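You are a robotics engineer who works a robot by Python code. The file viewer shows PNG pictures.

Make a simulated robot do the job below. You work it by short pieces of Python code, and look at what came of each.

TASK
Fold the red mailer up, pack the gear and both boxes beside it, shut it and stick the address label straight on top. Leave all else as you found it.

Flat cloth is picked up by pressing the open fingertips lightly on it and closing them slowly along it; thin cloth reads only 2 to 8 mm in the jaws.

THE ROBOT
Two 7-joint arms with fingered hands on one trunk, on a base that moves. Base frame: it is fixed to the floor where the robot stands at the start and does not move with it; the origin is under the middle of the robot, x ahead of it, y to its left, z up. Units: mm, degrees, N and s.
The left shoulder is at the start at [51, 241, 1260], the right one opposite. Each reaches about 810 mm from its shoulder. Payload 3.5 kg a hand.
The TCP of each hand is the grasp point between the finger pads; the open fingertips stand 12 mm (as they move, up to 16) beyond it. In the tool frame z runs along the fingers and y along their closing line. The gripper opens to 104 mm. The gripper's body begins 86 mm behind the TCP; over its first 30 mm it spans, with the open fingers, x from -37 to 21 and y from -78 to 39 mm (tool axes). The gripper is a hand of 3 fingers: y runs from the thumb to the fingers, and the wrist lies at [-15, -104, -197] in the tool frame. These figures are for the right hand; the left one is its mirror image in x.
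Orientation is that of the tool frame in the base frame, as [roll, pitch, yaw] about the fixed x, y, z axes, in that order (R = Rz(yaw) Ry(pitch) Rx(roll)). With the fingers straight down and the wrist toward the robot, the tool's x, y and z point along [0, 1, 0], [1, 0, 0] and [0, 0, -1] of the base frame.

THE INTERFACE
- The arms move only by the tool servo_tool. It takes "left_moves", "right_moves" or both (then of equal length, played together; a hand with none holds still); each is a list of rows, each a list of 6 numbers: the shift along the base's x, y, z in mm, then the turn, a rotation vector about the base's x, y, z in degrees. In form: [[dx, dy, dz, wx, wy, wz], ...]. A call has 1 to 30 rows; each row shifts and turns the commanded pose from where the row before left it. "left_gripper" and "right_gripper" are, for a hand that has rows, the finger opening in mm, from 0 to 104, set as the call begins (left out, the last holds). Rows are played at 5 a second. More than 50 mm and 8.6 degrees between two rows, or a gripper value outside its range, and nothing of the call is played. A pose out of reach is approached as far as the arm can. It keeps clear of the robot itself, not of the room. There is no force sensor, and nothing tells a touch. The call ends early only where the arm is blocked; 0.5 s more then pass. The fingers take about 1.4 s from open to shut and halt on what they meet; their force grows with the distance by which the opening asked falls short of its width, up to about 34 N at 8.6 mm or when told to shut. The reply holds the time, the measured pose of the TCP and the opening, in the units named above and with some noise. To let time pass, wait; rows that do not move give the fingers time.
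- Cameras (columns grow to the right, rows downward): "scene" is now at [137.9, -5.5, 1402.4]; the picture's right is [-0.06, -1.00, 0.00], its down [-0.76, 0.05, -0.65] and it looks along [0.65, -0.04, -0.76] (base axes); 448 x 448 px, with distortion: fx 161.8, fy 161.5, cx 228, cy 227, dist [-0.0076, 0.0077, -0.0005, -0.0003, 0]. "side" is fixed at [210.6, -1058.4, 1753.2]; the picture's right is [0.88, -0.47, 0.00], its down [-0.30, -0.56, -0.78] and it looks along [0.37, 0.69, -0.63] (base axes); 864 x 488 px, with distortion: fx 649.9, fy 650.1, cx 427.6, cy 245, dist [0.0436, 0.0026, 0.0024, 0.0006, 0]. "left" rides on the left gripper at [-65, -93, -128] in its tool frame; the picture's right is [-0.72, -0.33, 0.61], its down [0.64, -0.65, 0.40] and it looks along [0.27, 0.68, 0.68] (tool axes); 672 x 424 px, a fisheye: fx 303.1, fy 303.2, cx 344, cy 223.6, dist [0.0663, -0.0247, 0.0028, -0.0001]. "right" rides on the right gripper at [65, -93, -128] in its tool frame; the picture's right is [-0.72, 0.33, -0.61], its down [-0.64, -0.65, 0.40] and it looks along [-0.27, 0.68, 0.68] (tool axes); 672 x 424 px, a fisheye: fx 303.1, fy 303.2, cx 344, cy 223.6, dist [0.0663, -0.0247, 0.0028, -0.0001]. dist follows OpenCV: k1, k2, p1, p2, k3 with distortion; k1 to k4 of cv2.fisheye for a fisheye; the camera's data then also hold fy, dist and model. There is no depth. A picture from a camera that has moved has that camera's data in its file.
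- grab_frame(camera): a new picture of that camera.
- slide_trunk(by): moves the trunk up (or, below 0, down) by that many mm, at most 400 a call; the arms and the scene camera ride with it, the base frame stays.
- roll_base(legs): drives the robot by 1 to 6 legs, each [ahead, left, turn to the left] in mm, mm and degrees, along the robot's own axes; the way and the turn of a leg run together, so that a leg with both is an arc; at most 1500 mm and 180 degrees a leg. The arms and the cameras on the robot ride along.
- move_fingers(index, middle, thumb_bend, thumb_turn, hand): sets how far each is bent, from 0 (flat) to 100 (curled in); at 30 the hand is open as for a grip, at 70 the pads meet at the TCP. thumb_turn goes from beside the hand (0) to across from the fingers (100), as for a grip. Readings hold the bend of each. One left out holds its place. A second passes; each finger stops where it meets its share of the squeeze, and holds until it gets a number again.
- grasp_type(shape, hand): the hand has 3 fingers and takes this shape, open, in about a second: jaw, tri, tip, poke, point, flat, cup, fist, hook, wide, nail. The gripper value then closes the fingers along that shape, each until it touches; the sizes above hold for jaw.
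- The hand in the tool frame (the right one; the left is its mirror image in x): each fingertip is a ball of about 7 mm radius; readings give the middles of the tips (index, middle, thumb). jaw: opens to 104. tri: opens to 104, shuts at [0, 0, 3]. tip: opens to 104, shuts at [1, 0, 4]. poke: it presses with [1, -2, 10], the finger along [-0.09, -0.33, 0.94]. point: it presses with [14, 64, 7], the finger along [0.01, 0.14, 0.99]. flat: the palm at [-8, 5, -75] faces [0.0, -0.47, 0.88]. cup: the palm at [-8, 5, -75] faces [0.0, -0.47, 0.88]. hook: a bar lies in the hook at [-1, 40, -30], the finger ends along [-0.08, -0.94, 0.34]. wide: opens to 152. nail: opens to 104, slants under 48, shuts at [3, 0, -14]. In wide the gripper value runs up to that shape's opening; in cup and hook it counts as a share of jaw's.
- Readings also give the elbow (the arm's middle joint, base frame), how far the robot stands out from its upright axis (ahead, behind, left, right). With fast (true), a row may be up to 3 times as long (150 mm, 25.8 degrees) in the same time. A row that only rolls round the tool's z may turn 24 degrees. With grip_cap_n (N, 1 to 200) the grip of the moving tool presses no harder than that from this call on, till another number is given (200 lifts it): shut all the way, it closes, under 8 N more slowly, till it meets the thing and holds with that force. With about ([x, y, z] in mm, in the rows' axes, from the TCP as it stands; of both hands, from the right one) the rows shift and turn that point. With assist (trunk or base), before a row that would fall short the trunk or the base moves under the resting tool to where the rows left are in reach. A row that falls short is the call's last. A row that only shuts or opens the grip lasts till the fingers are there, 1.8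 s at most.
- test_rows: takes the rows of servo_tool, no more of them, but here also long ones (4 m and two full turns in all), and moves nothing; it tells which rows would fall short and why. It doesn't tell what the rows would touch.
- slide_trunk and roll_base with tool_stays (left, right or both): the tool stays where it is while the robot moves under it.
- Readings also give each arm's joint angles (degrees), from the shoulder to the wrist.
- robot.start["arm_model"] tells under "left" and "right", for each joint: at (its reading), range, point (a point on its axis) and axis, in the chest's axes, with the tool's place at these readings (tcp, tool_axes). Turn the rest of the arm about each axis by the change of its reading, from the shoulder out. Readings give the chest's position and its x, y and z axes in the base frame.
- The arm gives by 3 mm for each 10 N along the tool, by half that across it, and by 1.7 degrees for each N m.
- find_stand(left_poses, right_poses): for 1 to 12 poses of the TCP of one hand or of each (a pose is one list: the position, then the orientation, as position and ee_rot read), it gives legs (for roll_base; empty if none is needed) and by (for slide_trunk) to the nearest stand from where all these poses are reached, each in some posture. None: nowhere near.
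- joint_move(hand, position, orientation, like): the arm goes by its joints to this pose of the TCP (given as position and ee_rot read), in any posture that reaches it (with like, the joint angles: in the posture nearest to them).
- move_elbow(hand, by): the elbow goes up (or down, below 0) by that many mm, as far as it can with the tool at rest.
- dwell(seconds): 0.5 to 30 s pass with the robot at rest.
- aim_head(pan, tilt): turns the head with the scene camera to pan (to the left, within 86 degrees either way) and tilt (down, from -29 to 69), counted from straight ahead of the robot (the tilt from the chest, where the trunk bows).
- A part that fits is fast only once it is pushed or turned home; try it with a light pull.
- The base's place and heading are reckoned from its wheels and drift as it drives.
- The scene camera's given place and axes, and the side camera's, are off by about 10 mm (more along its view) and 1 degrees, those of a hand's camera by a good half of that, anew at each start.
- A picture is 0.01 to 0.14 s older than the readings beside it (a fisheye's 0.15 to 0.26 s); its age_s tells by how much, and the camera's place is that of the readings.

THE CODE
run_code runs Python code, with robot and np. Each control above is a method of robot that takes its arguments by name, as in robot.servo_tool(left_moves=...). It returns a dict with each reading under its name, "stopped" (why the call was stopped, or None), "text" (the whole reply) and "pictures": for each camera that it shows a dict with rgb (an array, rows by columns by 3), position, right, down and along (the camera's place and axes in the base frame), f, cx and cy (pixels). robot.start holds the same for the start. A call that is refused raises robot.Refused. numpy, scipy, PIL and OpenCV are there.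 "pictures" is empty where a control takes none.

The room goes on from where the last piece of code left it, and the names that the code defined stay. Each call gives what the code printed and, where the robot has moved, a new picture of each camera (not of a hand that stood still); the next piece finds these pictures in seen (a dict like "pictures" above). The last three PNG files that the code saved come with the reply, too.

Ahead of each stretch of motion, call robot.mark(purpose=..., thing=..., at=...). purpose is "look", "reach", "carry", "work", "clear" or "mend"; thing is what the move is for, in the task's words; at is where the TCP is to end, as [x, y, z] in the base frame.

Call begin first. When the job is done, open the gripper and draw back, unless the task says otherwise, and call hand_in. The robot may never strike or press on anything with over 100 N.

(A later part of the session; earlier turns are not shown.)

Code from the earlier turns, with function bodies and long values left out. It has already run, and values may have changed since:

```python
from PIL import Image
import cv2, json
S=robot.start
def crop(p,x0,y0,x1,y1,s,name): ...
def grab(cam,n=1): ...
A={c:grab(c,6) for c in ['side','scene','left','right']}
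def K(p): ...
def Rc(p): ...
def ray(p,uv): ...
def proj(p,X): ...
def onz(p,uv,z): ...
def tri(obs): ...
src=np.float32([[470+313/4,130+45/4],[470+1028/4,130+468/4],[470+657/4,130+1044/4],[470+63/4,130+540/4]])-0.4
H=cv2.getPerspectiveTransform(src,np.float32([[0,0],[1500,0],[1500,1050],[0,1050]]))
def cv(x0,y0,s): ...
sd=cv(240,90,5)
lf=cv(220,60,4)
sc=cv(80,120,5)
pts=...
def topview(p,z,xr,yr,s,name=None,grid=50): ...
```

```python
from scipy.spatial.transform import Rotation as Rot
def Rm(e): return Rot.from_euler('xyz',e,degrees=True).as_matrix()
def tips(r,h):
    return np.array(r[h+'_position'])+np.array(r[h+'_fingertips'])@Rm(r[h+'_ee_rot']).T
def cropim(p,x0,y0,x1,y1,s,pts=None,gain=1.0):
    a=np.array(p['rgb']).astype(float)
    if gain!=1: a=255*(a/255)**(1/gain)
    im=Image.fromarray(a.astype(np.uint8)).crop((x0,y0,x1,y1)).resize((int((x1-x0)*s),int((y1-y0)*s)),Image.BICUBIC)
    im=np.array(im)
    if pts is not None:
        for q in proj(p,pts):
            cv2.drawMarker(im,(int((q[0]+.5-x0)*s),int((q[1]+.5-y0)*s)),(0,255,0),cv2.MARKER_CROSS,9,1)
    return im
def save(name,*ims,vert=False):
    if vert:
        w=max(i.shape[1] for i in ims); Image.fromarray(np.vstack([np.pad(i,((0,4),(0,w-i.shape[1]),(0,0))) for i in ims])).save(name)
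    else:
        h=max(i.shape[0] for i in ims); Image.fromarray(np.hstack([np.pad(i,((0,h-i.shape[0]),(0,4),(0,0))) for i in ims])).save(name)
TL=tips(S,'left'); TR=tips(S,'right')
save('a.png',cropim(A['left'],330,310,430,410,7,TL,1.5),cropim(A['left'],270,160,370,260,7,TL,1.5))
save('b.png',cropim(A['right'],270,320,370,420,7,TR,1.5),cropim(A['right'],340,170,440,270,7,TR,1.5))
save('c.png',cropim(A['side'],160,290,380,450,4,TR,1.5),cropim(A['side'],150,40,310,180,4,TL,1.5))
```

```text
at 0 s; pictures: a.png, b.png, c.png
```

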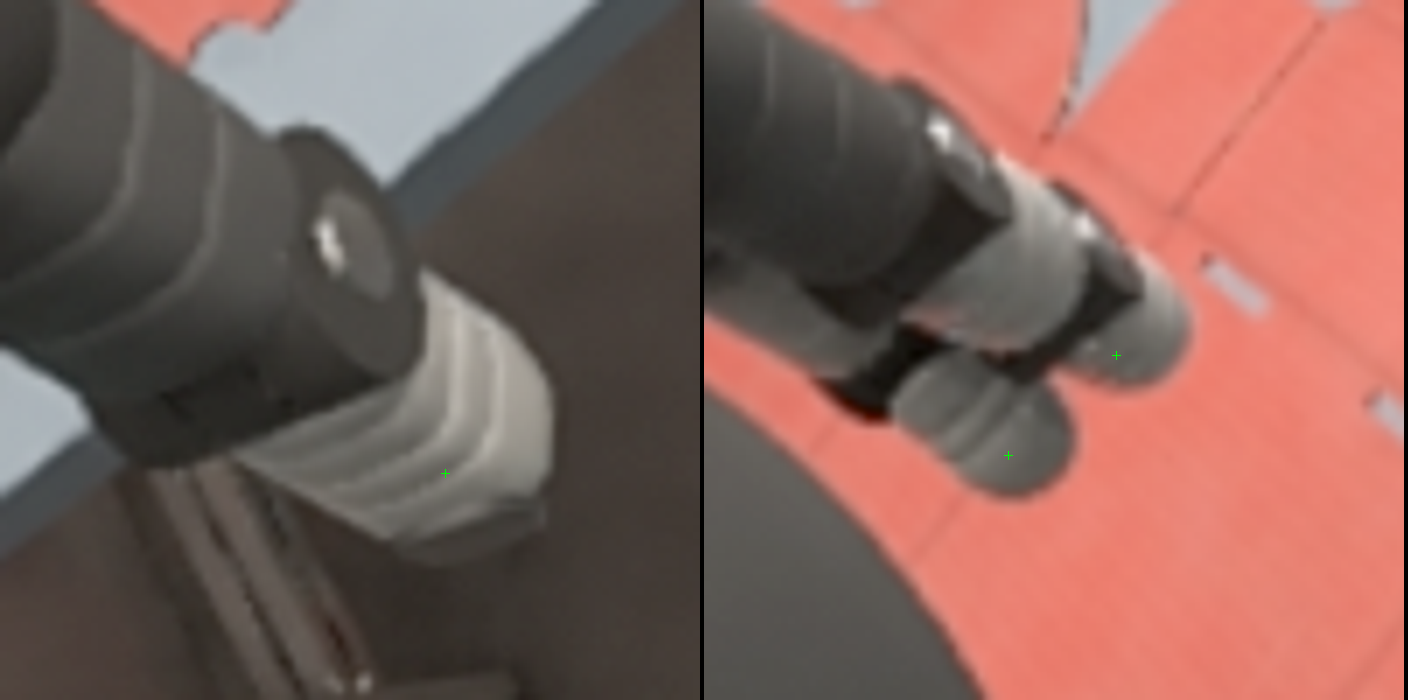

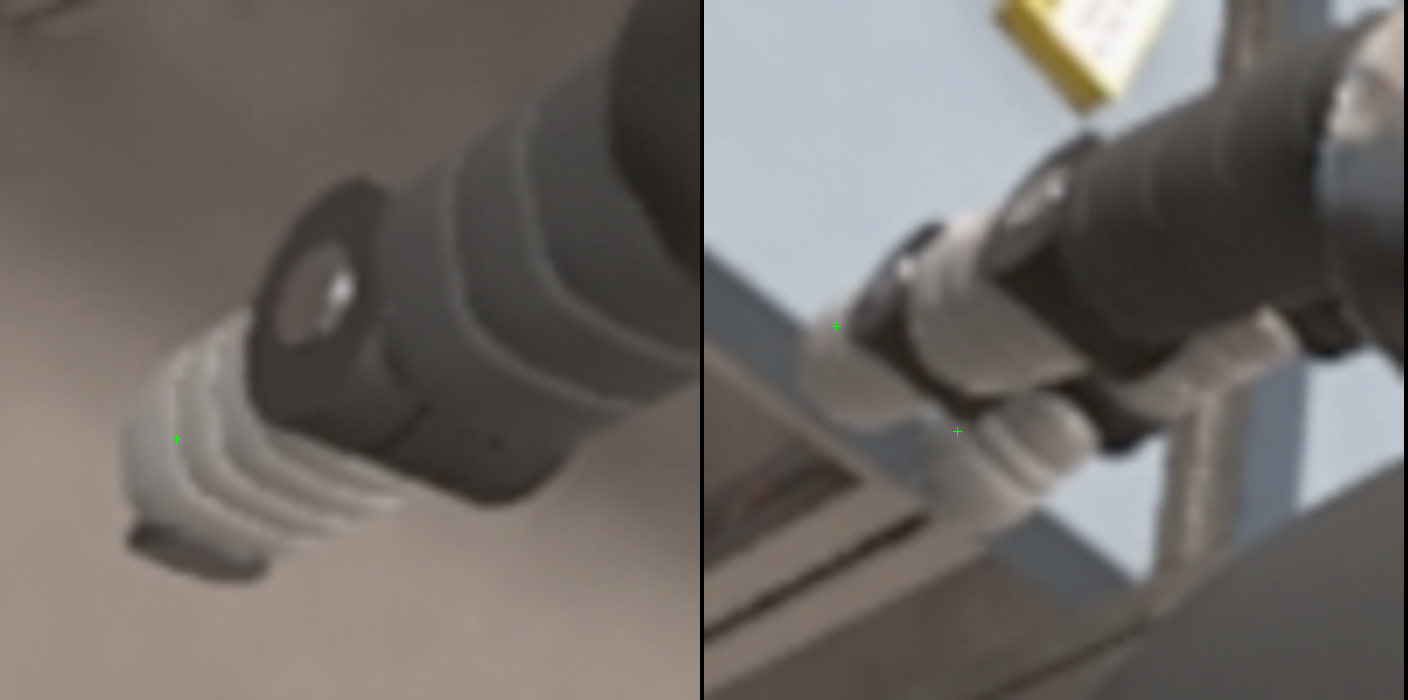

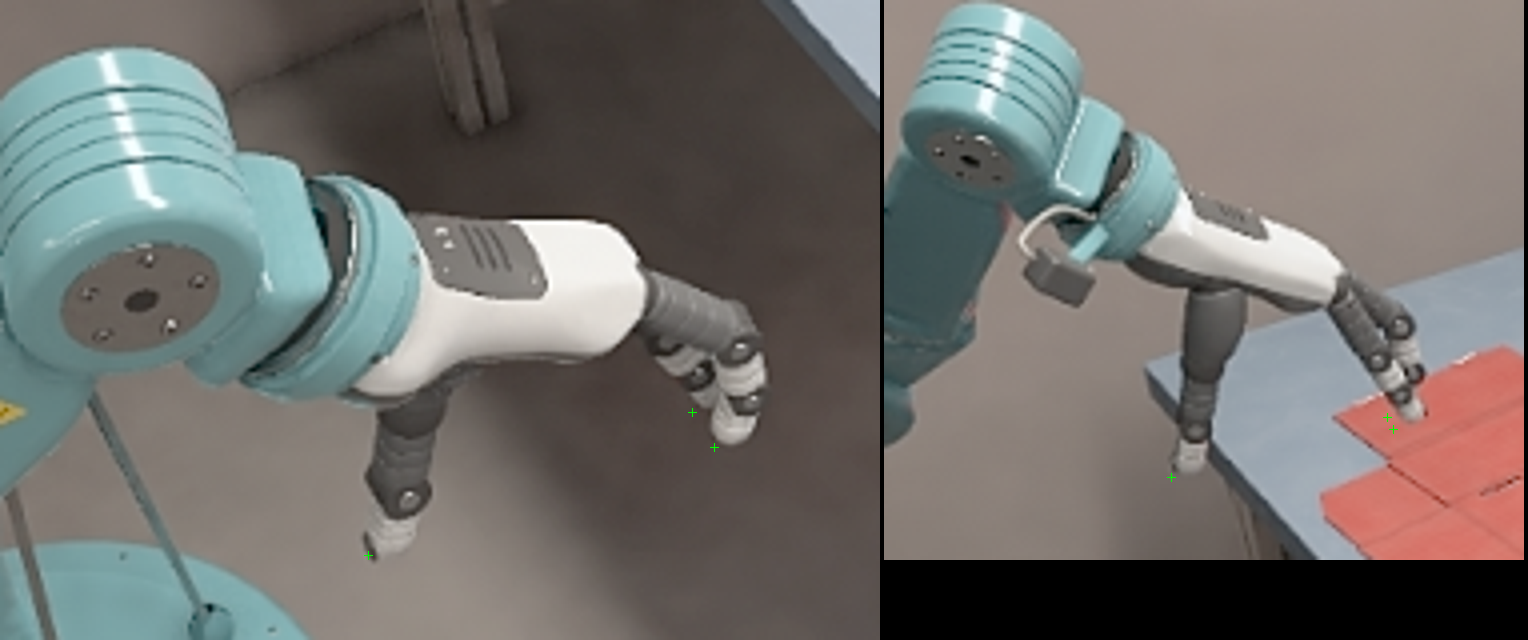

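```python
save('a.png',cropim(A['scene'],0,0,448,448,3,None,1.4))
save('b.png',cropim(A['side'],0,0,864,488,1.8,None,1.4))
print(onz(A['scene'],[(105,330),(88,415),(135,315),(300,283),(232,350),(200,372),(265,368)],0).round())
print(onz(A['side'],[(216,133),(413,73),(813,320),(570,488),(420,355)],807).round())
```

```text
[[ 399.  888.    0.]
 [ -11.  798.    0.]
 [ 486.  699.    0.]
 [ 653. -675.    0.]
 [ 220.  -39.    0.]
 [ 121.  176.    0.]
 [ 114. -247.    0.]]
[[ 459.  725.  807.]
 [1157.  825.  807.]
 [1328. -597.  807.]
 [ 673. -667.  807.]
 [ 591. -314.  807.]]
at 0 s; pictures: a.png, b.png
```

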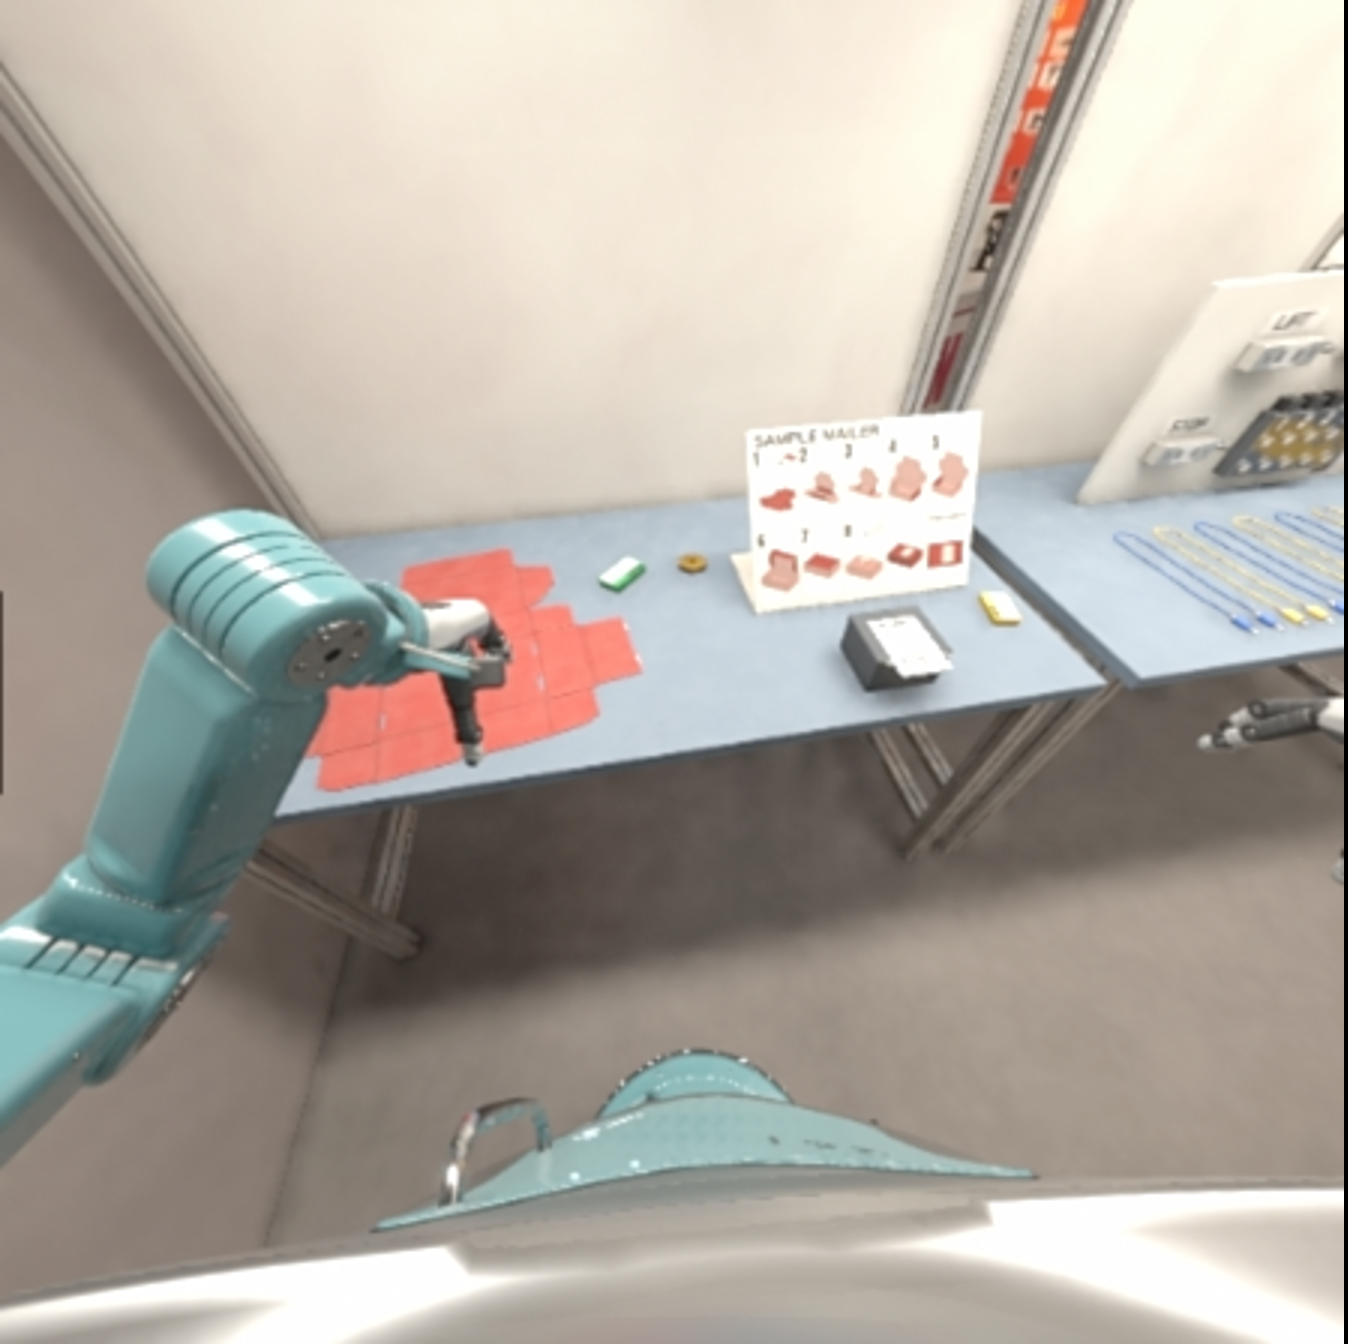

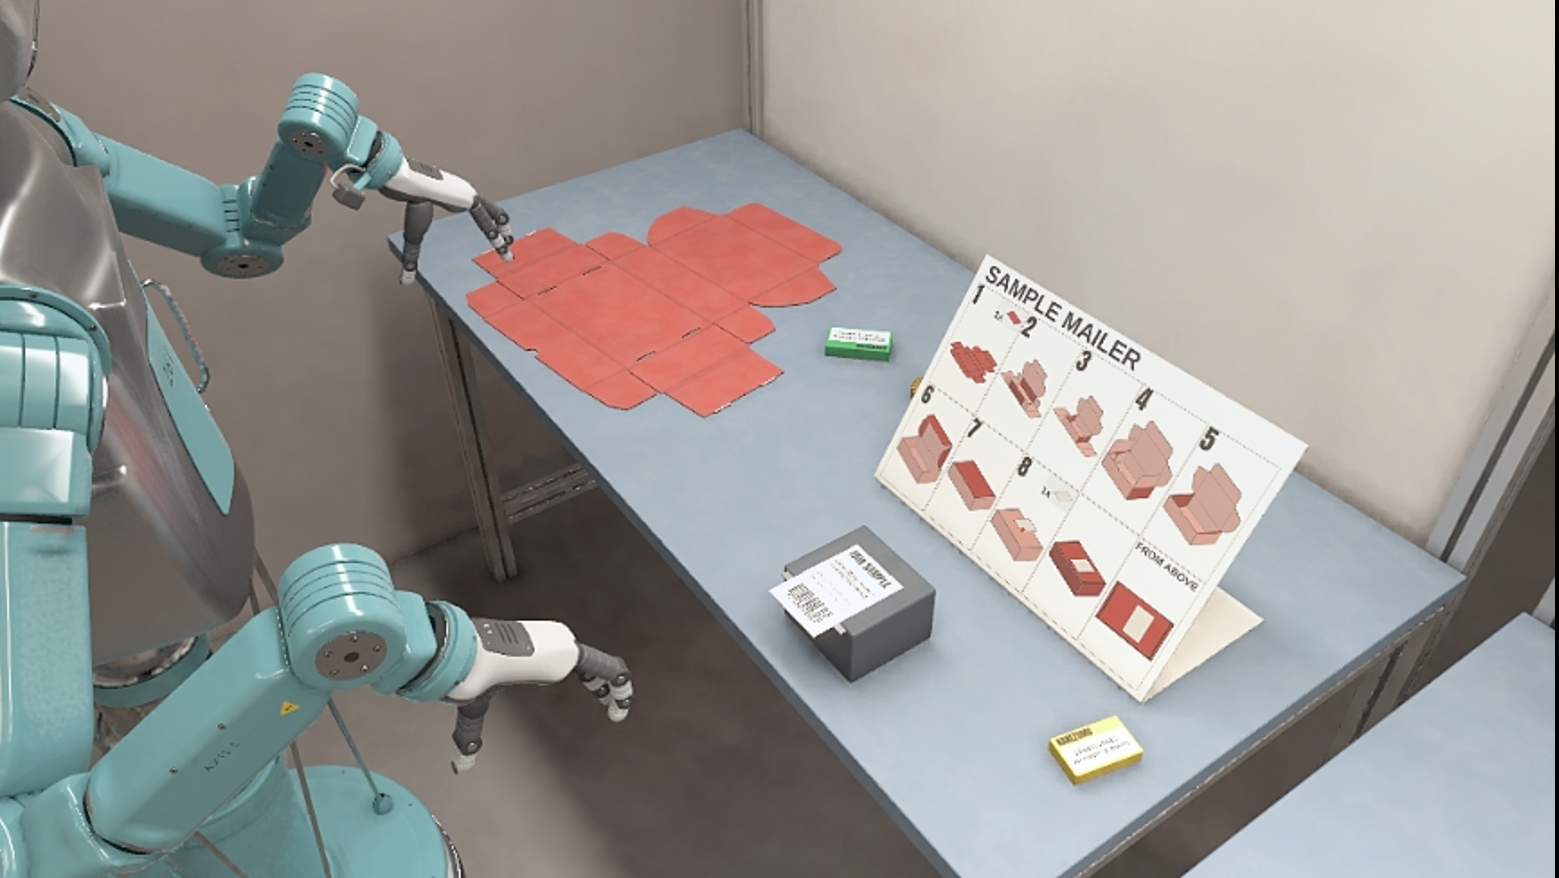

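```python
# ---- arm model
AM=S['arm_model']
def fk(h,q):
    m=AM[h]; R=np.eye(3); t=np.zeros(3); pts=[]
    for i in range(7):
        a=np.array(m['axis'][i]); a=a/np.linalg.norm(a); p=np.array(m['point'][i])
        pts.append(R@p+t)
        Ri=Rot.from_rotvec(a*np.radians(q[i]-m['at'][i])).as_matrix()
        t=R@(p-Ri@p)+t; R=R@Ri
    return R@np.array(m['tcp'])+t, R@np.array(m['tool_axes']).T, np.array(pts)
def chest(r): return np.array(r['chest position']),np.array(r['chest axes']).T
c,Rch=chest(S)
for h in ['left','right']:
    p,R,pts=fk(h,S[h+'_joint angles']); print(h,(c+Rch@p).round(1),S[h+'_position'],(c+pts@Rch.T).round())
    p,R,pts=fk(h,np.zeros(7)); print(p.round(),R.round(2),pts.round())
save('a.png',cropim(A['left'],0,100,440,424,3,TL,1.6))
save('b.png',cropim(A['scene'],120,180,200,270,10,TL,1.3),cropim(A['scene'],388,215,448,305,10,TR,1.3))
```

```text
left [ 439.6  174.8 1041. ] [440.2, 174.2, 1040.8] [[  51.  173. 1260.]
 [  51.  240. 1260.]
 [  97.  281. 1193.]
 [ 228.  364. 1047.]
 [ 281.  309. 1102.]
 [ 335.  190. 1238.]
 [ 368.  190. 1194.]]
[ -15.  225. -800.] [[-0.   0.8 -0.6]
 [ 1.   0.  -0. ]
 [-0.  -0.6 -0.8]] [[  20.  174.    0.]
 [  20.  240.    0.]
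 [  20.  241.  -90.]
 [  49.  241. -302.]
 [  20.  241. -391.]
 [  20.  241. -580.]
 [  20.  241. -635.]]
right [ 308.  -484.8 1016.1] [309.3, -484.4, 1015.4] [[  51. -174. 1260.]
 [  51. -241. 1260.]
 [  21. -300. 1198.]
 [ -27. -456. 1061.]
 [  51. -487. 1102.]
 [ 204. -500. 1213.]
 [ 237. -500. 1169.]]
[ -15. -225. -800.] [[ 0.   0.8 -0.6]
 [ 1.  -0.  -0. ]
 [-0.  -0.6 -0.8]] [[  20. -174.    0.]
 [  20. -240.    0.]
 [  20. -240.  -90.]
 [  49. -241. -302.]
 [  20. -241. -391.]
 [  20. -241. -580.]
 [  20. -241. -635.]]
at 0 s; pictures: a.png, b.png
```

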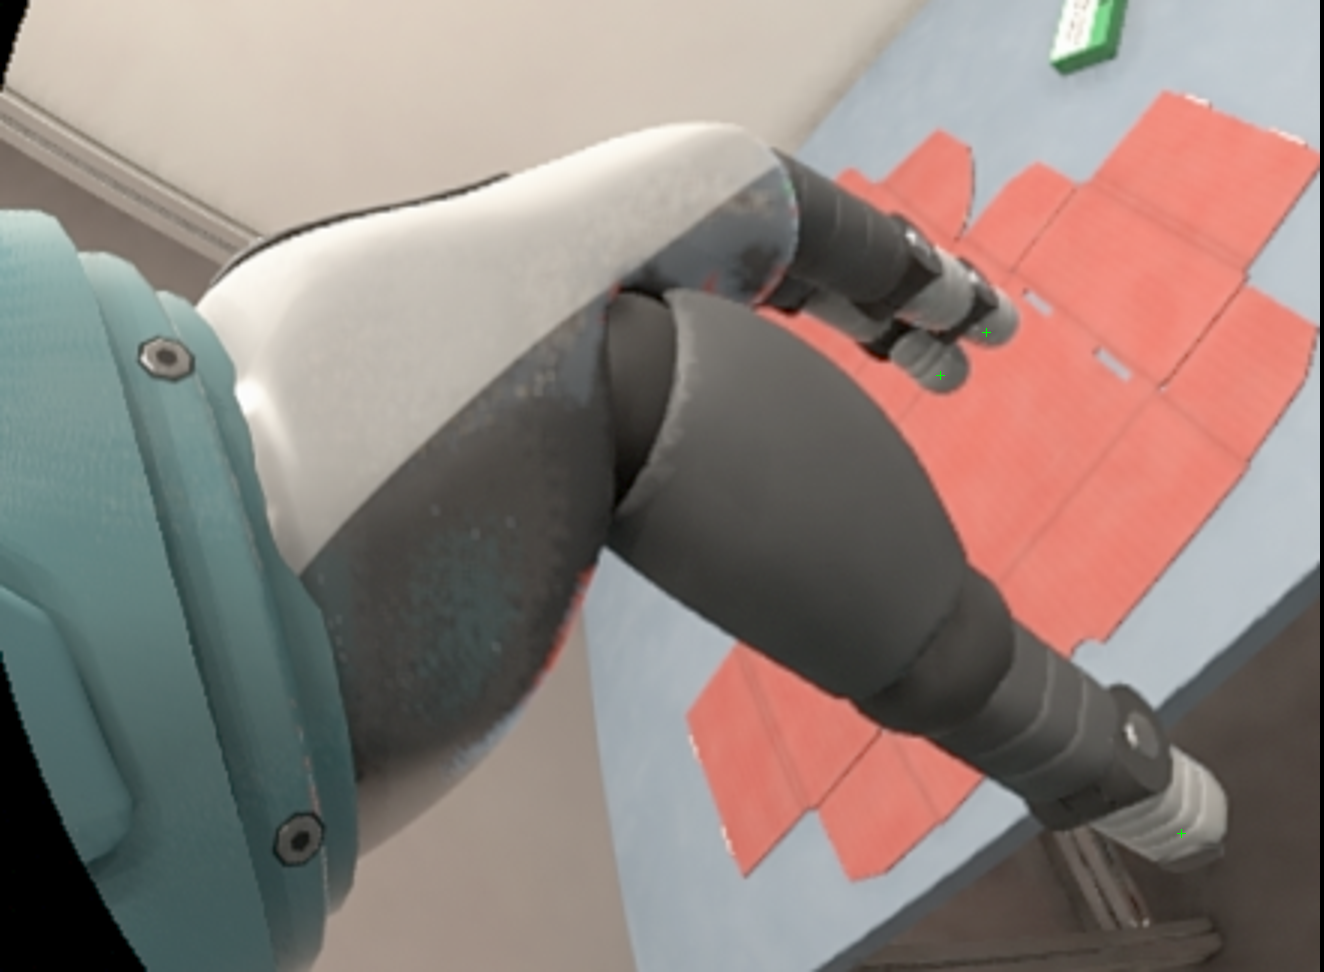

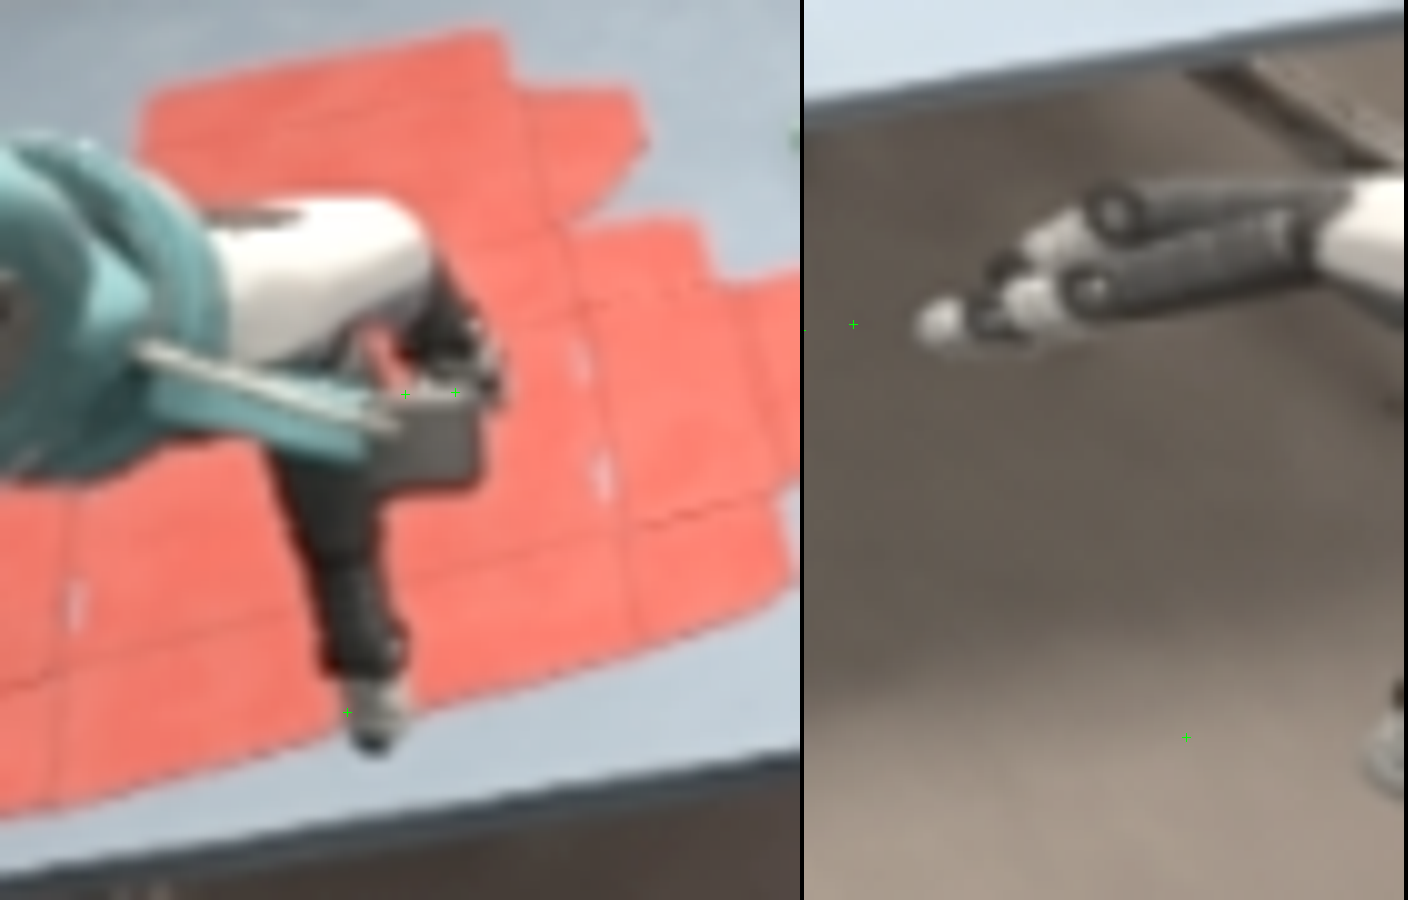

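```python
from scipy.optimize import least_squares
CE={c:np.zeros(6) for c in ['side','scene','left','right']}
def corr(p,cam,e=None,T=None):
    e=CE[cam] if e is None else e
    R=Rc(p); q=dict(p)
    pos=np.array(p['position'])+e[:3]@R
    R2=Rot.from_rotvec(np.radians(e[3:])).as_matrix().T@R
    if T is not None:
        Rz=Rot.from_euler('z',T[2],degrees=True).as_matrix(); pos=Rz@pos+np.array([T[0],T[1],0]); R2=R2@Rz.T
    q['position']=pos; q['right'],q['down'],q['along']=R2; return q
OBS=[] # (cam,pic,stand,pixel,point name or xyz,sigma)
def add(cam,pic,uv,pt,sg=0.7,stand=0): OBS.append((cam,pic,stand,np.array(uv,float),pt,sg))
for k,v in pts0.items() if 'pts0' in globals() else []: pass
pp={'RIfar':[sd(978,583),lf(671,281),sc(638,428)],'RInear':[sd(757,710),lf(889,371),sc(670,520)],
'bNR':[sd(542,577),lf(668,680),sc(512,566)],'bFR':[sd(783,447),lf(470,521),sc(490,452)],
'LInear':[sd(111,270),lf(113,1329),None],'LIfar':[sd(325,182),lf(36,1113),None],
'dustR':[sd(1124,350),lf(372,332),sc(519,343)],'earFR':[sd(545,690),lf(879,598),sc(598,590)],'earFL':[sd(96,368),lf(256,1334),sc(130,712)]}
for k,v in pp.items():
    for cam,uv in zip(['side','left','scene'],v):
        if uv: add(cam,A[cam],uv,'T_'+k)
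cd=cv(470,130,4); rt=cv(240,0,5)
for k,a,b,c_ in [('T_cardBL',cd(63,540),rt(82,181),sc(862,421)),('T_cardBR',cd(657,1044),rt(765,742),sc(1213,375)),('cardTR',cd(1028,468),rt(1158,308),sc(1236,86)),('cardTL',cd(313,45),None,sc(843,117))]:
    add('side',A['side'],a,k); add('scene',A['scene'],c_,k)
    if b: add('right',A['right'],b,k)
add('left',A['left'],(480,52),'T_cardBL',1.2)
s18=cv(0,0,1.8)
for k,a,b,c_ in [('labNL',s18(769,589),rt(151,481),sc(1106,530)),('labNR',s18(813,637),rt(350,638),sc(1188,514)),('labFL',s18(856,545),rt(286,349),sc(1046,434)),('labFR',s18(904,587),rt(456,482),sc(1125,425)),('T_prNR',s18(853,680),rt(314,747),None)]:
    add('side',A['side'],a,k); add('right',A['right'],b,k)
    if c_: add('scene',A['scene'],c_,k,1)
z7=cv(270,160,7); add('left',A['left'],z7(1014-704,436),TL[1],1.2); add('left',A['left'],z7(1132-704,334),TL[0],1.2); add('left',A['left'],cv(330,310,7)(468,465),TL[2],2.5)
z7=cv(340,170,7); add('right',A['right'],z7(980-704,468),TR[1],1.2); add('right',A['right'],z7(858-704,370),TR[0],1.2); add('right',A['right'],cv(270,320,7)(205,480),TR[2],2.5)
z4=cv(160,290,4); add('side',A['side'],z4(733,428),TR[1],.8); add('side',A['side'],z4(388,541),TR[2],.8)
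z4=cv(150,40,4); add('side',A['side'],z4(1412-884,410),TL[0],.8); add('side',A['side'],z4(1188-884,460),TL[2],.8)
add('scene',A['scene'],cv(120,180,10)(375,722),TL[2],.8); add('scene',A['scene'],cv(388,215,10)(945-804,320),TR[0],.8); add('scene',A['scene'],cv(388,215,10)(1405-804,755),TR[2],1.5)
LM={}; ZT=807.; ST={0:np.zeros(3)}
def bundle(zprior=None,verbose=True):
    global ZT
    names=sorted({o[4] for o in OBS if isinstance(o[4],str)}); stands=sorted({o[2] for o in OBS}-{0})
    for n in names:
        if n not in LM:
            ob=[(corr(o[1],o[0],T=None if o[0]=='side' else ST.get(o[2],np.zeros(3))),o[3]) for o in OBS if isinstance(o[4],str) and o[4]==n]
            LM[n]=onz(ob[0][0],[ob[0][1]],ZT)[0] if n.startswith('T_') else tri(ob)[0]
    cams=list(CE); x0=np.r_[np.concatenate([CE[c] for c in cams]),ZT,np.concatenate([LM[n] for n in names]),np.concatenate([ST.get(s,np.zeros(3)) for s in stands]+[np.zeros(0)])]
    groups={}
    for i,o in enumerate(OBS): groups.setdefault((o[0],id(o[1]),o[2]),[]).append(i)
    def res(x,det=False):
        ce={c:x[6*i:6*i+6] for i,c in enumerate(cams)}; zt=x[24]; lm={n:x[25+3*i:28+3*i] for i,n in enumerate(names)}
        st={s:x[25+3*len(names)+3*i:][:3] for i,s in enumerate(stands)}; st[0]=np.zeros(3)
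        r=np.zeros((len(OBS),2))
        for (cam,_,s),idx in groups.items():
            T=st[s]; Rz=Rot.from_euler('z',T[2],degrees=True).as_matrix()
            q=corr(OBS[idx[0]][1],cam,ce[cam],None if cam=='side' else T)
            X=[lm[OBS[i][4]] if isinstance(OBS[i][4],str) else Rz@OBS[i][4]+[T[0],T[1],0] for i in idx]
            r[idx]=(proj(q,X)-np.array([OBS[i][3] for i in idx]))/np.array([OBS[i][5] for i in idx])[:,None]
        if det: return r,ce,zt,lm,st
        pr=[ce[c]/(np.array([10,10,20,1,1,1.]) if c in('side','scene') else np.array([5,5,8,.6,.6,.6])) for c in cams]
        pl=[(lm[n][2]-zt)/1.0 for n in names if n.startswith('T_')]
        ex=[st[s]/np.array([15,15,1.]) for s in stands]+[np.zeros(0)]
        return np.r_[r.ravel(),np.concatenate(pr),pl,np.concatenate(ex),[] if zprior is None else [(zt-zprior[0])/zprior[1]]]
    so=least_squares(res,x0,loss='soft_l1',f_scale=2)
    r,ce,zt,lm,st=res(so.x,True); CE.update(ce); ZT=zt; LM.update(lm); ST.update(st)
    cov=np.linalg.pinv(so.jac.T@so.jac)
    if verbose:
        print('ZT',round(zt,1),'+-',np.sqrt(cov[24,24]).round(1),'rms',r.std().round(2),{s:v.round(2) for s,v in st.items()})
        for c in cams: print(c,ce[c].round(2))
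        for o,q in zip(OBS,r):
            if np.abs(q).max()>2.2: print('  big',o[0],o[4],(q*o[5]).round(1))
bundle()
for n in LM: print(n,LM[n].round(1))
```

```text
ZT 801.5 +- 2.2 rms 0.45 {0: array([0., 0., 0.])}
side [ 5.4  -0.96  6.26 -0.6  -0.67  0.56]
scene [-5.42  5.43 16.63  0.57 -1.06  0.31]
left [-1.17  0.4  -1.21 -0.38 -0.01 -0.35]
right [-0.62 -3.16 -3.34  0.31 -0.47  0.06]
T_LIfar [682.5 627.9 801.6]
T_LInear [542.2 590.8 801.6]
T_RIfar [829.4  89.7 801.5]
T_RInear [689.6  51.3 801.3]
T_bFR [796.6 241.5 801.9]
T_bNR [641.5 198.5 801.5]
T_cardBL [ 822.4 -157.   801.7]
T_cardBR [ 873.7 -571.6  801.6]
T_dustR [999.7 239.6 801.3]
T_earFL [504.1 494.  801.6]
T_earFR [607.6 114.4 801.2]
T_prNR [ 637.1 -412.6  801.6]
cardTL [ 969.1 -139.6 1063. ]
cardTR [1022.4 -552.8 1060.8]
labFL [ 701.  -308.8  874.8]
labFR [ 711.4 -385.2  875.9]
labNL [ 588.9 -323.1  875.5]
labNR [ 597.5 -398.8  875.2]
at 0 s; pictures: none, as the robot has not moved
```

```python
def frame(x,y,yaw,z=0):
    T=np.eye(4); T[:3,:3]=Rot.from_euler('z',yaw,degrees=True).as_matrix(); T[:3,3]=[x,y,z]; return T
def ap(T,X): X=np.array(X,float); return X@T[:3,:3].T+T[:3,3]
def boxview(p,T,z,ur,vr,s,grid=20,gain=1.0,lines=None):
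    us=np.arange(ur[1],ur[0],-1/s); vs=np.arange(vr[1],vr[0],-1/s); V,U=np.meshgrid(vs,us)
    uv=proj(p,ap(T,np.c_[U.ravel(),V.ravel(),np.full(U.size,z)])).reshape(U.shape+(2,)).astype(np.float32)
    im=cv2.remap(np.array(p['rgb']).astype(np.uint8),uv[...,0],uv[...,1],cv2.INTER_CUBIC)
    if gain!=1: im=(255*(im/255.)**(1/gain)).astype(np.uint8)
    if grid:
        for x in np.arange(np.ceil(ur[0]/grid)*grid,ur[1],grid):
            r=int(round((ur[1]-x)*s)); cv2.putText(im,str(int(x)),(2,r+4),0,0.35,(255,255,0),1)
            for y in np.arange(np.ceil(vr[0]/grid)*grid,vr[1],grid):
                c=int(round((vr[1]-y)*s)); cv2.circle(im,(c,r),1,(255,255,0),-1)
        for y in np.arange(np.ceil(vr[0]/grid)*grid,vr[1],grid):
            c=int(round((vr[1]-y)*s)); cv2.putText(im,str(int(y)),(c-12,12),0,0.35,(255,255,0),1)
    if lines is not None:
        for L in lines:
            q=np.array([[(vr[1]-a[1])*s,(ur[1]-a[0])*s] for a in L]); cv2.polylines(im,[np.round(q*16).astype(np.int32)],True,(0,255,0),1,cv2.LINE_AA,4)
    return im
c0=(LM['T_LIfar']+LM['T_LInear']+LM['T_RIfar']+LM['T_RInear'])/4
d=(LM['T_LIfar']+LM['T_LInear']-LM['T_RIfar']-LM['T_RInear'])/2
yaw0=np.degrees(np.arctan2(d[1],d[0]))-90; print(c0,yaw0,np.linalg.norm(d))
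B0=frame(c0[0],c0[1],yaw0,ZT)
save('a.png',boxview(corr(A['side'],'side'),B0,0,(-200,410),(-310,310),2.3))
save('b.png',boxview(corr(A['left'],'left'),B0,0,(-200,410),(-310,310),2.3))
print(onz(corr(A['side'],'side'),[(216,133),(413,73),(813,320),(570,488),(420,355)],800).round())
```

```text
[685.93647322 339.92790566 801.49844165] 15.271987910695685 558.5460576745157
[[ 443.  717.  800.]
 [1125.  794.  800.]
 [1297. -602.  800.]
 [ 659. -668.  800.]
 [ 577. -317.  800.]]
at 0 s; pictures: a.png, b.png
```

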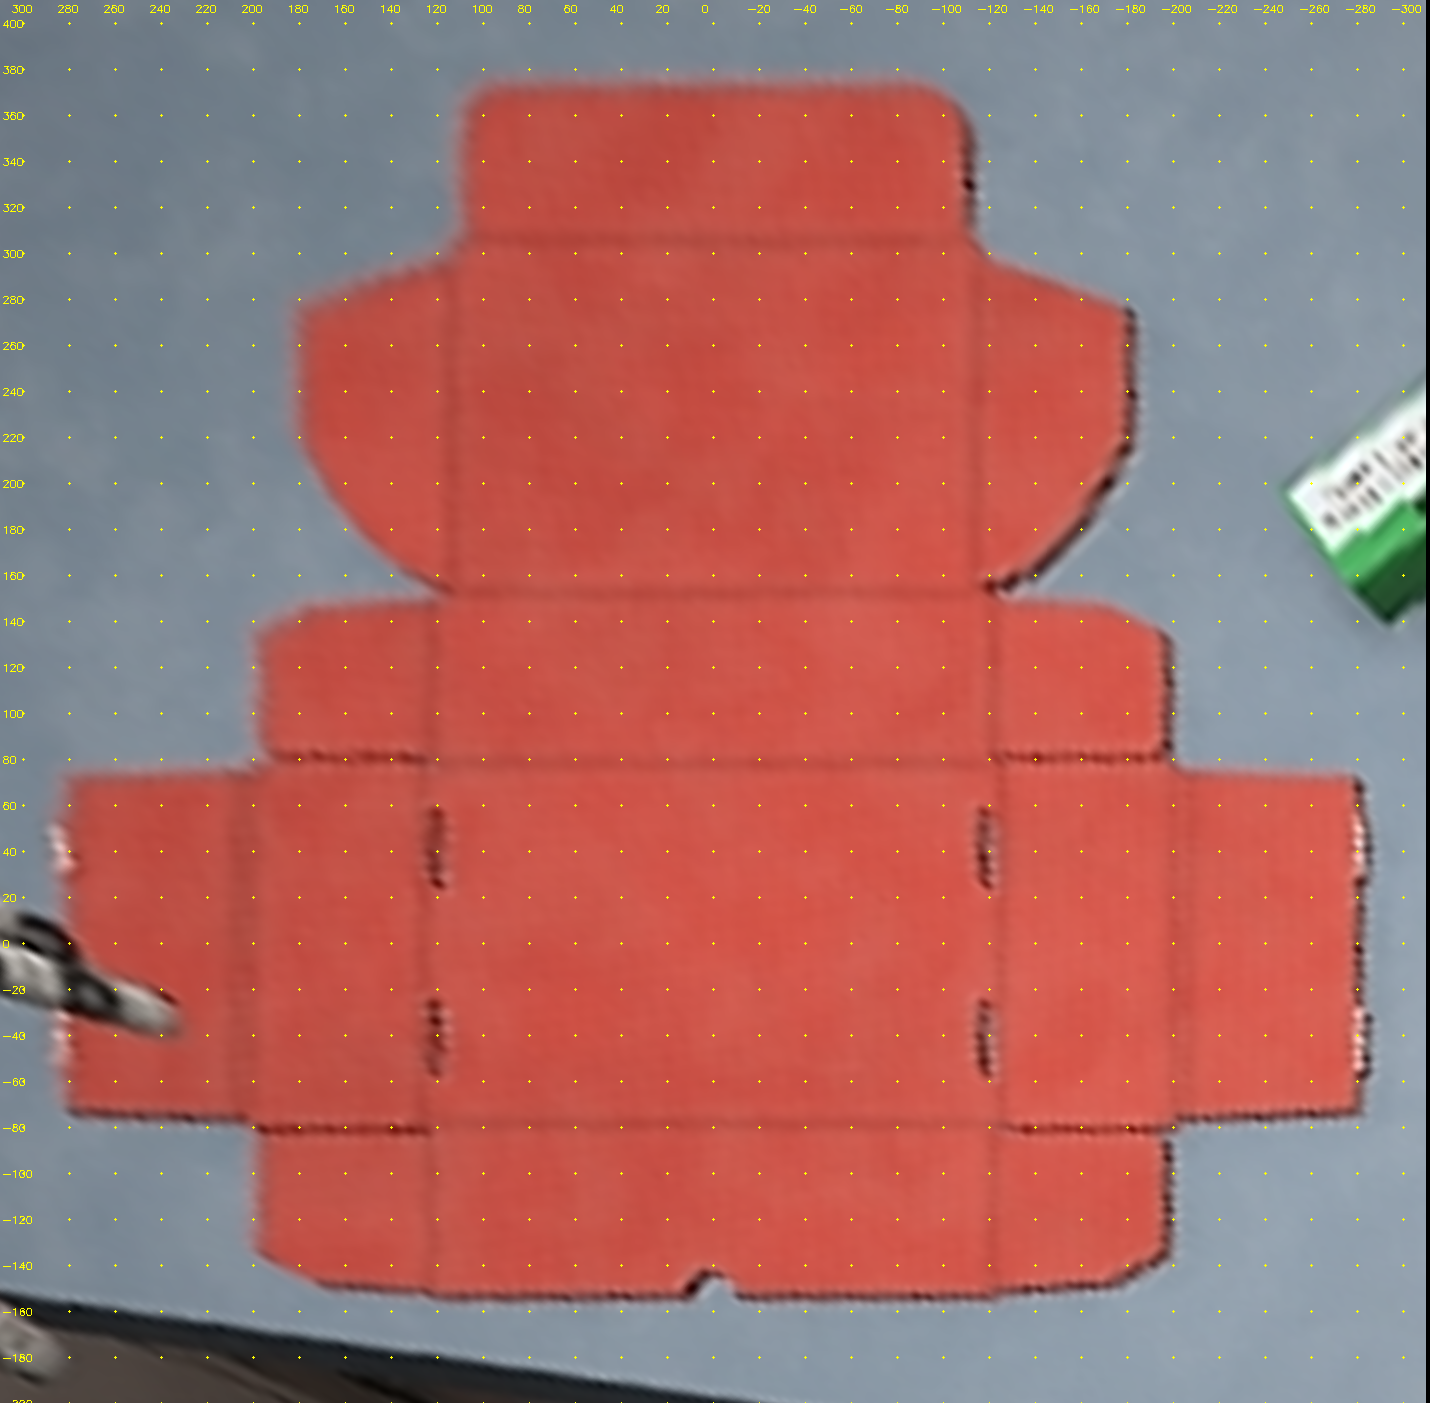

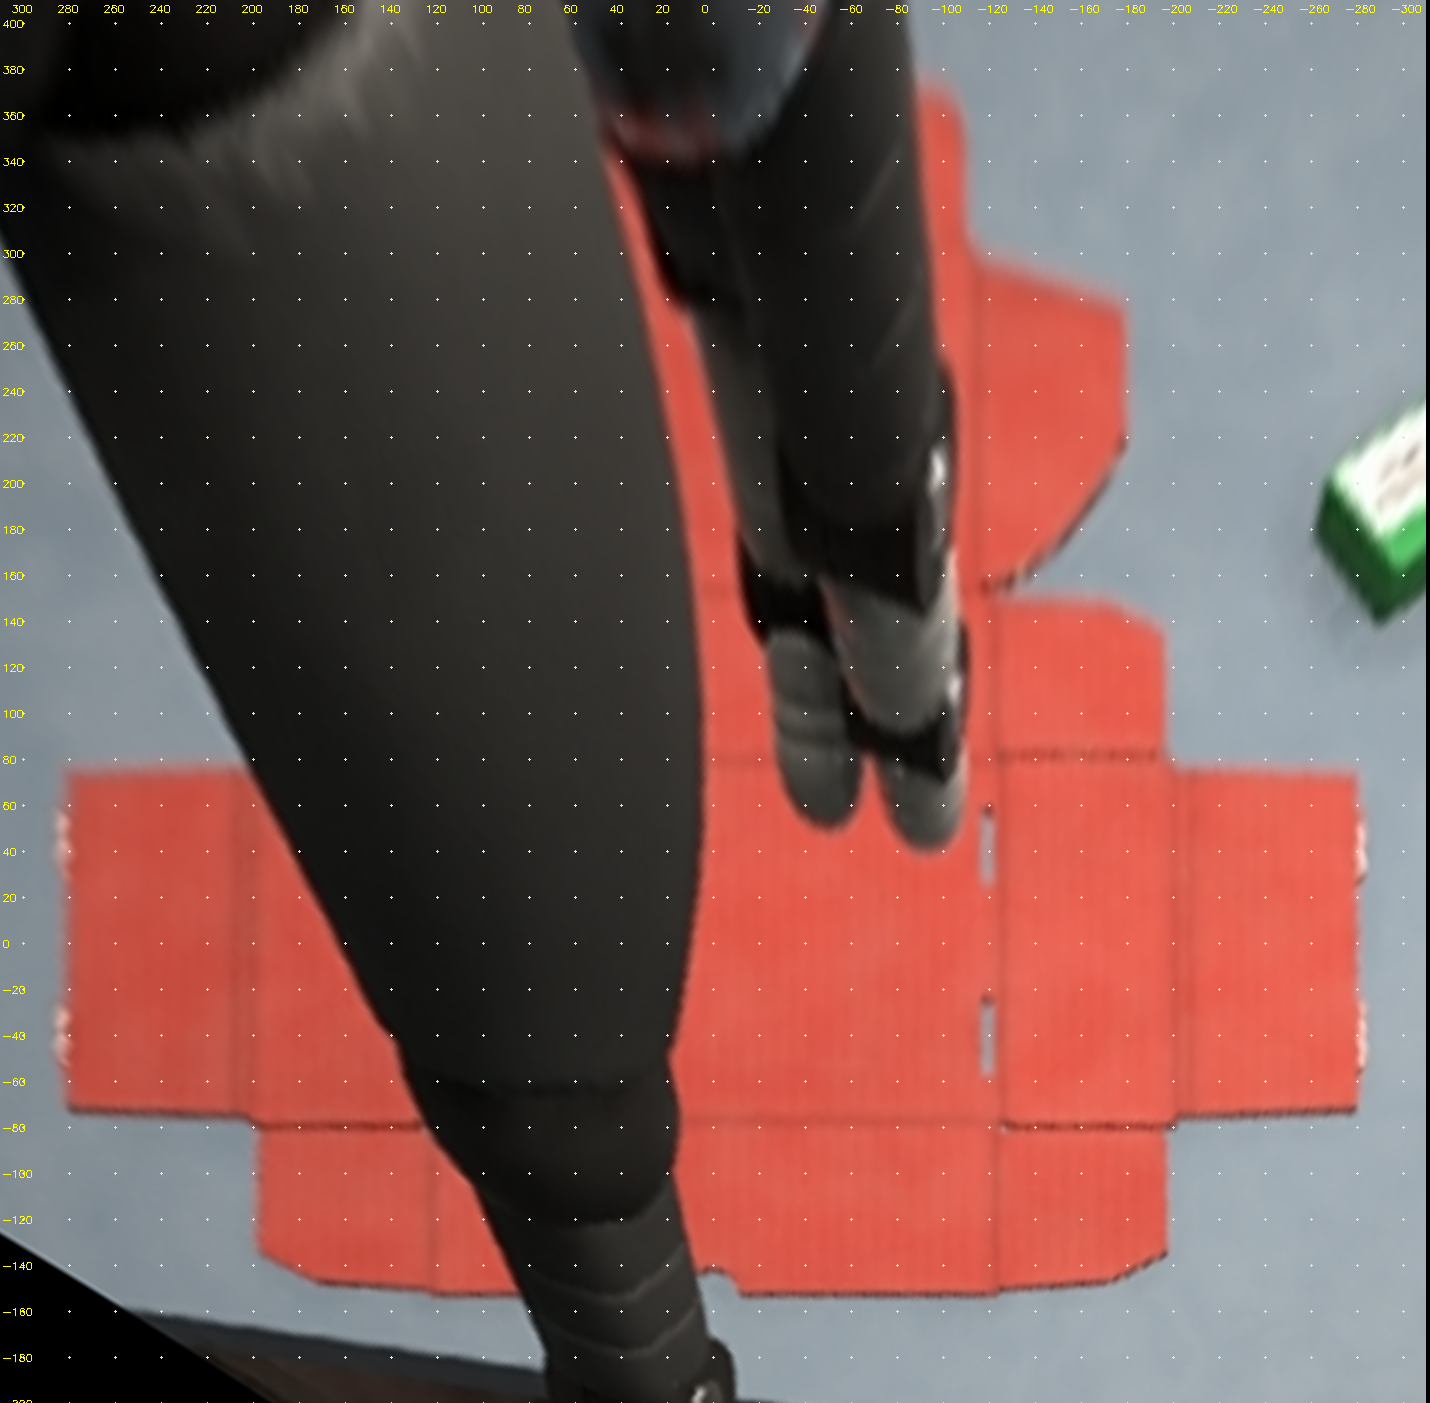

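```python
def pose(r,h):
    T=np.eye(4); T[:3,:3]=Rm(r[h+'_ee_rot']); T[:3,3]=r[h+'_position']; return T
inv=np.linalg.inv
def ontool(p,uv,T,x):
    Ti=inv(T); o=ap(Ti,p['position']); d=ray(p,[uv])[0]@Ti[:3,:3].T; return o+d*(x-o[0])/d[0]
L0=pose(S,'left'); R0=pose(S,'right'); l3=cv(0,100,3); z4=cv(150,40,4); cl=corr(A['left'],'left'); cs=corr(A['side'],'side')
for n,a,b in [('iPIP',l3(918,245),z4(1380-884,360)),('iDIP',l3(978,285),z4(1398-884,394)),('tIP',l3(1138,742),z4(1197-884,430)),('iMCP',l3(785,190),z4(1340-884,282))]:
    X,e=tri([(cl,a),(cs,b)]); print(n,ap(inv(L0),X).round(1),np.round(e,1),ontool(cl,a,L0,-17).round(1))
for n,b,x in [('mPIP',z4(1401-884,325),2),('mDIP',z4(1412-884,377),2),('tMCP',z4(1205-884,370),0),('tCMC',z4(1220-884,290),0),('mMCP',z4(1345-884,275),11),('cam',z4(1060-884,277),-65),('flange',z4(1160-884,200),15)]:
    print(n,ontool(cs,b,L0,x).round(1))
z4=cv(160,290,4)
for n,b,x in [('mPIP',z4(740,347),-22),('mDIP',z4(748,403),-20),('iPIP',z4(700,373),0),('tIP',z4(408,498),-10),('tMCP',z4(412,420),0),('mMCP',z4(645,285),-18)]:
    print('R',n,ontool(cs,b,R0,x).round(1))
# orthographic-like views of the hands on the tool's mid plane
def toolview(p,T,x,s=4):
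    M=T@np.array([[0,0,1,0],[0,1,0,0],[-1,0,0,0],[0,0,0,1.]])
    return boxview(p,M,x,(-30,280),(-200,110),s/1.8,grid=20,gain=1.4)
save('a.png',toolview(cs,L0,-5),toolview(cs,R0,-15))
```

```text
iPIP [-15.5  46.  -35.3] [0.3 0.3] [-17.   41.3 -38.8]
iDIP [-13.8  52.5 -12.7] [0.5 0.5] [-17.   42.8 -21. ]
tIP [ -7.9 -51.2 -17.3] [0.2 0.2] [-17.  -58.3 -36.1]
iMCP [-12.7  32.9 -75.6] [5.6 5.6] [-17.   26.  -73.3]
mPIP [  2.   64.  -42.2]
mDIP [  2.   64.9 -10.9]
tMCP [  0.  -39.3 -44.9]
tCMC [  0.  -23.1 -85.9]
mMCP [ 11.   42.1 -72.6]
cam [ -65.  -102.5 -143.2]
flange [  15.   -39.1 -132.1]
R mPIP [-22.   62.7 -48.5]
R mDIP [-20.   63.1 -16.5]
R iPIP [  0.   53.5 -16.3]
R tIP [-10.  -50.5 -26.8]
R tMCP [  0.  -42.  -50.4]
R mMCP [-18.   36.  -90.6]
at 0 s; pictures: a.png
```

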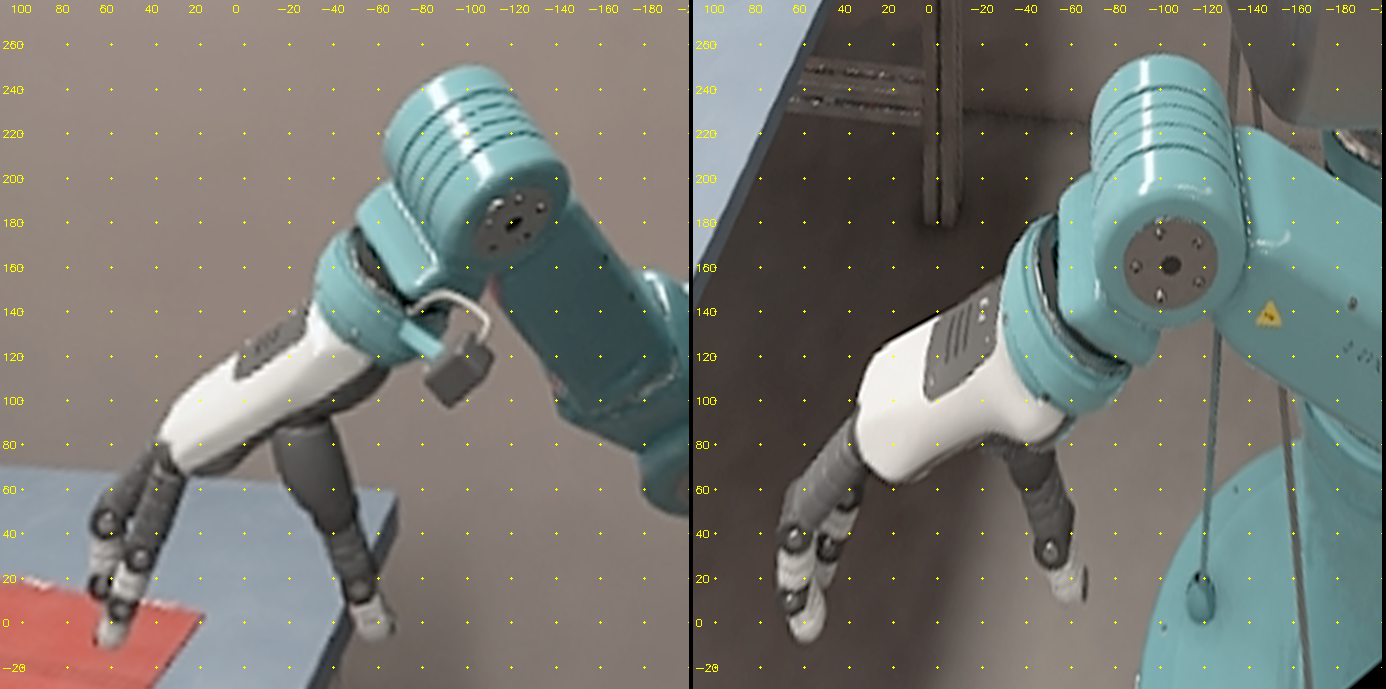

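```python
LOG=[]
def show(r,hands=('left','right')):
    global RD
    RD=r; LOG.append({k:v for k,v in r.items() if k!='pictures'})
    print('t',r['clock'],'stopped',r['stopped'],'base',r['robot x, y, heading'],'chest',r['chest position'])
    for h in hands:
        print(' ',h,r[h+'_position'],r[h+'_ee_rot'],'open',r[h+'_opening'],r[h+'_shape'],'bend',r[h+'_bend'],'q',r[h+'_joint angles'],'elb',r[h+'_elbow'])
robot.mark(purpose='reach',thing='red mailer',at=[500,430,940])
r=robot.roll_base(legs=[[56,203,6.9]]); show(r,())
r=robot.slide_trunk(by=-90); show(r); print(r['text'])
```

```text
t 1.9 stopped None base [47.1, 207.6, 6.1] chest [76.2, 210.7, 1261.7]
t 3.6 stopped None base [47.1, 208.1, 6.1] chest [100.7, 212.9, 1171.6]
  left [461.7, 430.0, 952.2] [179.9, -0.1, 96.3] open 103.8 jaw bend [30.0, 30.0, 30.0, 97.0] q [44.0, 30.8, -32.5, 137.5, 27.0, -115.2, 49.6] elb [250.5, 615.4, 962.4]
  right [405.5, -240.2, 928.2] [179.9, 0.1, 96.5] open 103.6 jaw bend [30.0, 30.0, 30.0, 97.0] q [-23.8, 39.3, 59.3, 131.3, 66.8, -87.5, -4.7] elb [70.0, -244.9, 978.3]
clock: 3.6
left_position: [461.7, 430.0, 952.2]
left_ee_rot: [179.9, -0.1, 96.3]
left_opening: 103.8
left_shape: jaw
left_bend: [30.0, 30.0, 30.0, 97.0]
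left_fingertips: [[-6.3, 57.7, 2.2], [9.9, 59.5, 3.8], [0.0, -59.1, 2.3]]
left_joint angles: [44.0, 30.8, -32.5, 137.5, 27.0, -115.2, 49.6]
left_elbow: [250.5, 615.4, 962.4]
right_position: [405.5, -240.2, 928.2]
right_ee_rot: [179.9, 0.1, 96.5]
right_opening: 103.6
right_shape: jaw
right_bend: [30.0, 30.0, 30.0, 97.0]
right_fingertips: [[5.9, 58.0, 3.7], [-11.6, 59.5, 4.5], [0.2, -58.9, 1.8]]
right_joint angles: [-23.8, 39.3, 59.3, 131.3, 66.8, -87.5, -4.7]
right_elbow: [70.0, -244.9, 978.3]
trunk travel left (down, up): [-266.0, 488.0]
robot x, y, heading: [47.1, 208.1, 6.1]
stands out: [516.0, 240.0, 455.0, 545.0]
chest position: [100.7, 212.9, 1171.6]
chest axes: [[0.9815, 0.1106, -0.156], [-0.112, 0.9937, 0.0], [0.155, 0.0175, 0.9878]]
head pan, tilt: [-3.6, 49.2]
at 4 s; pictures: scene, right, left, side
```

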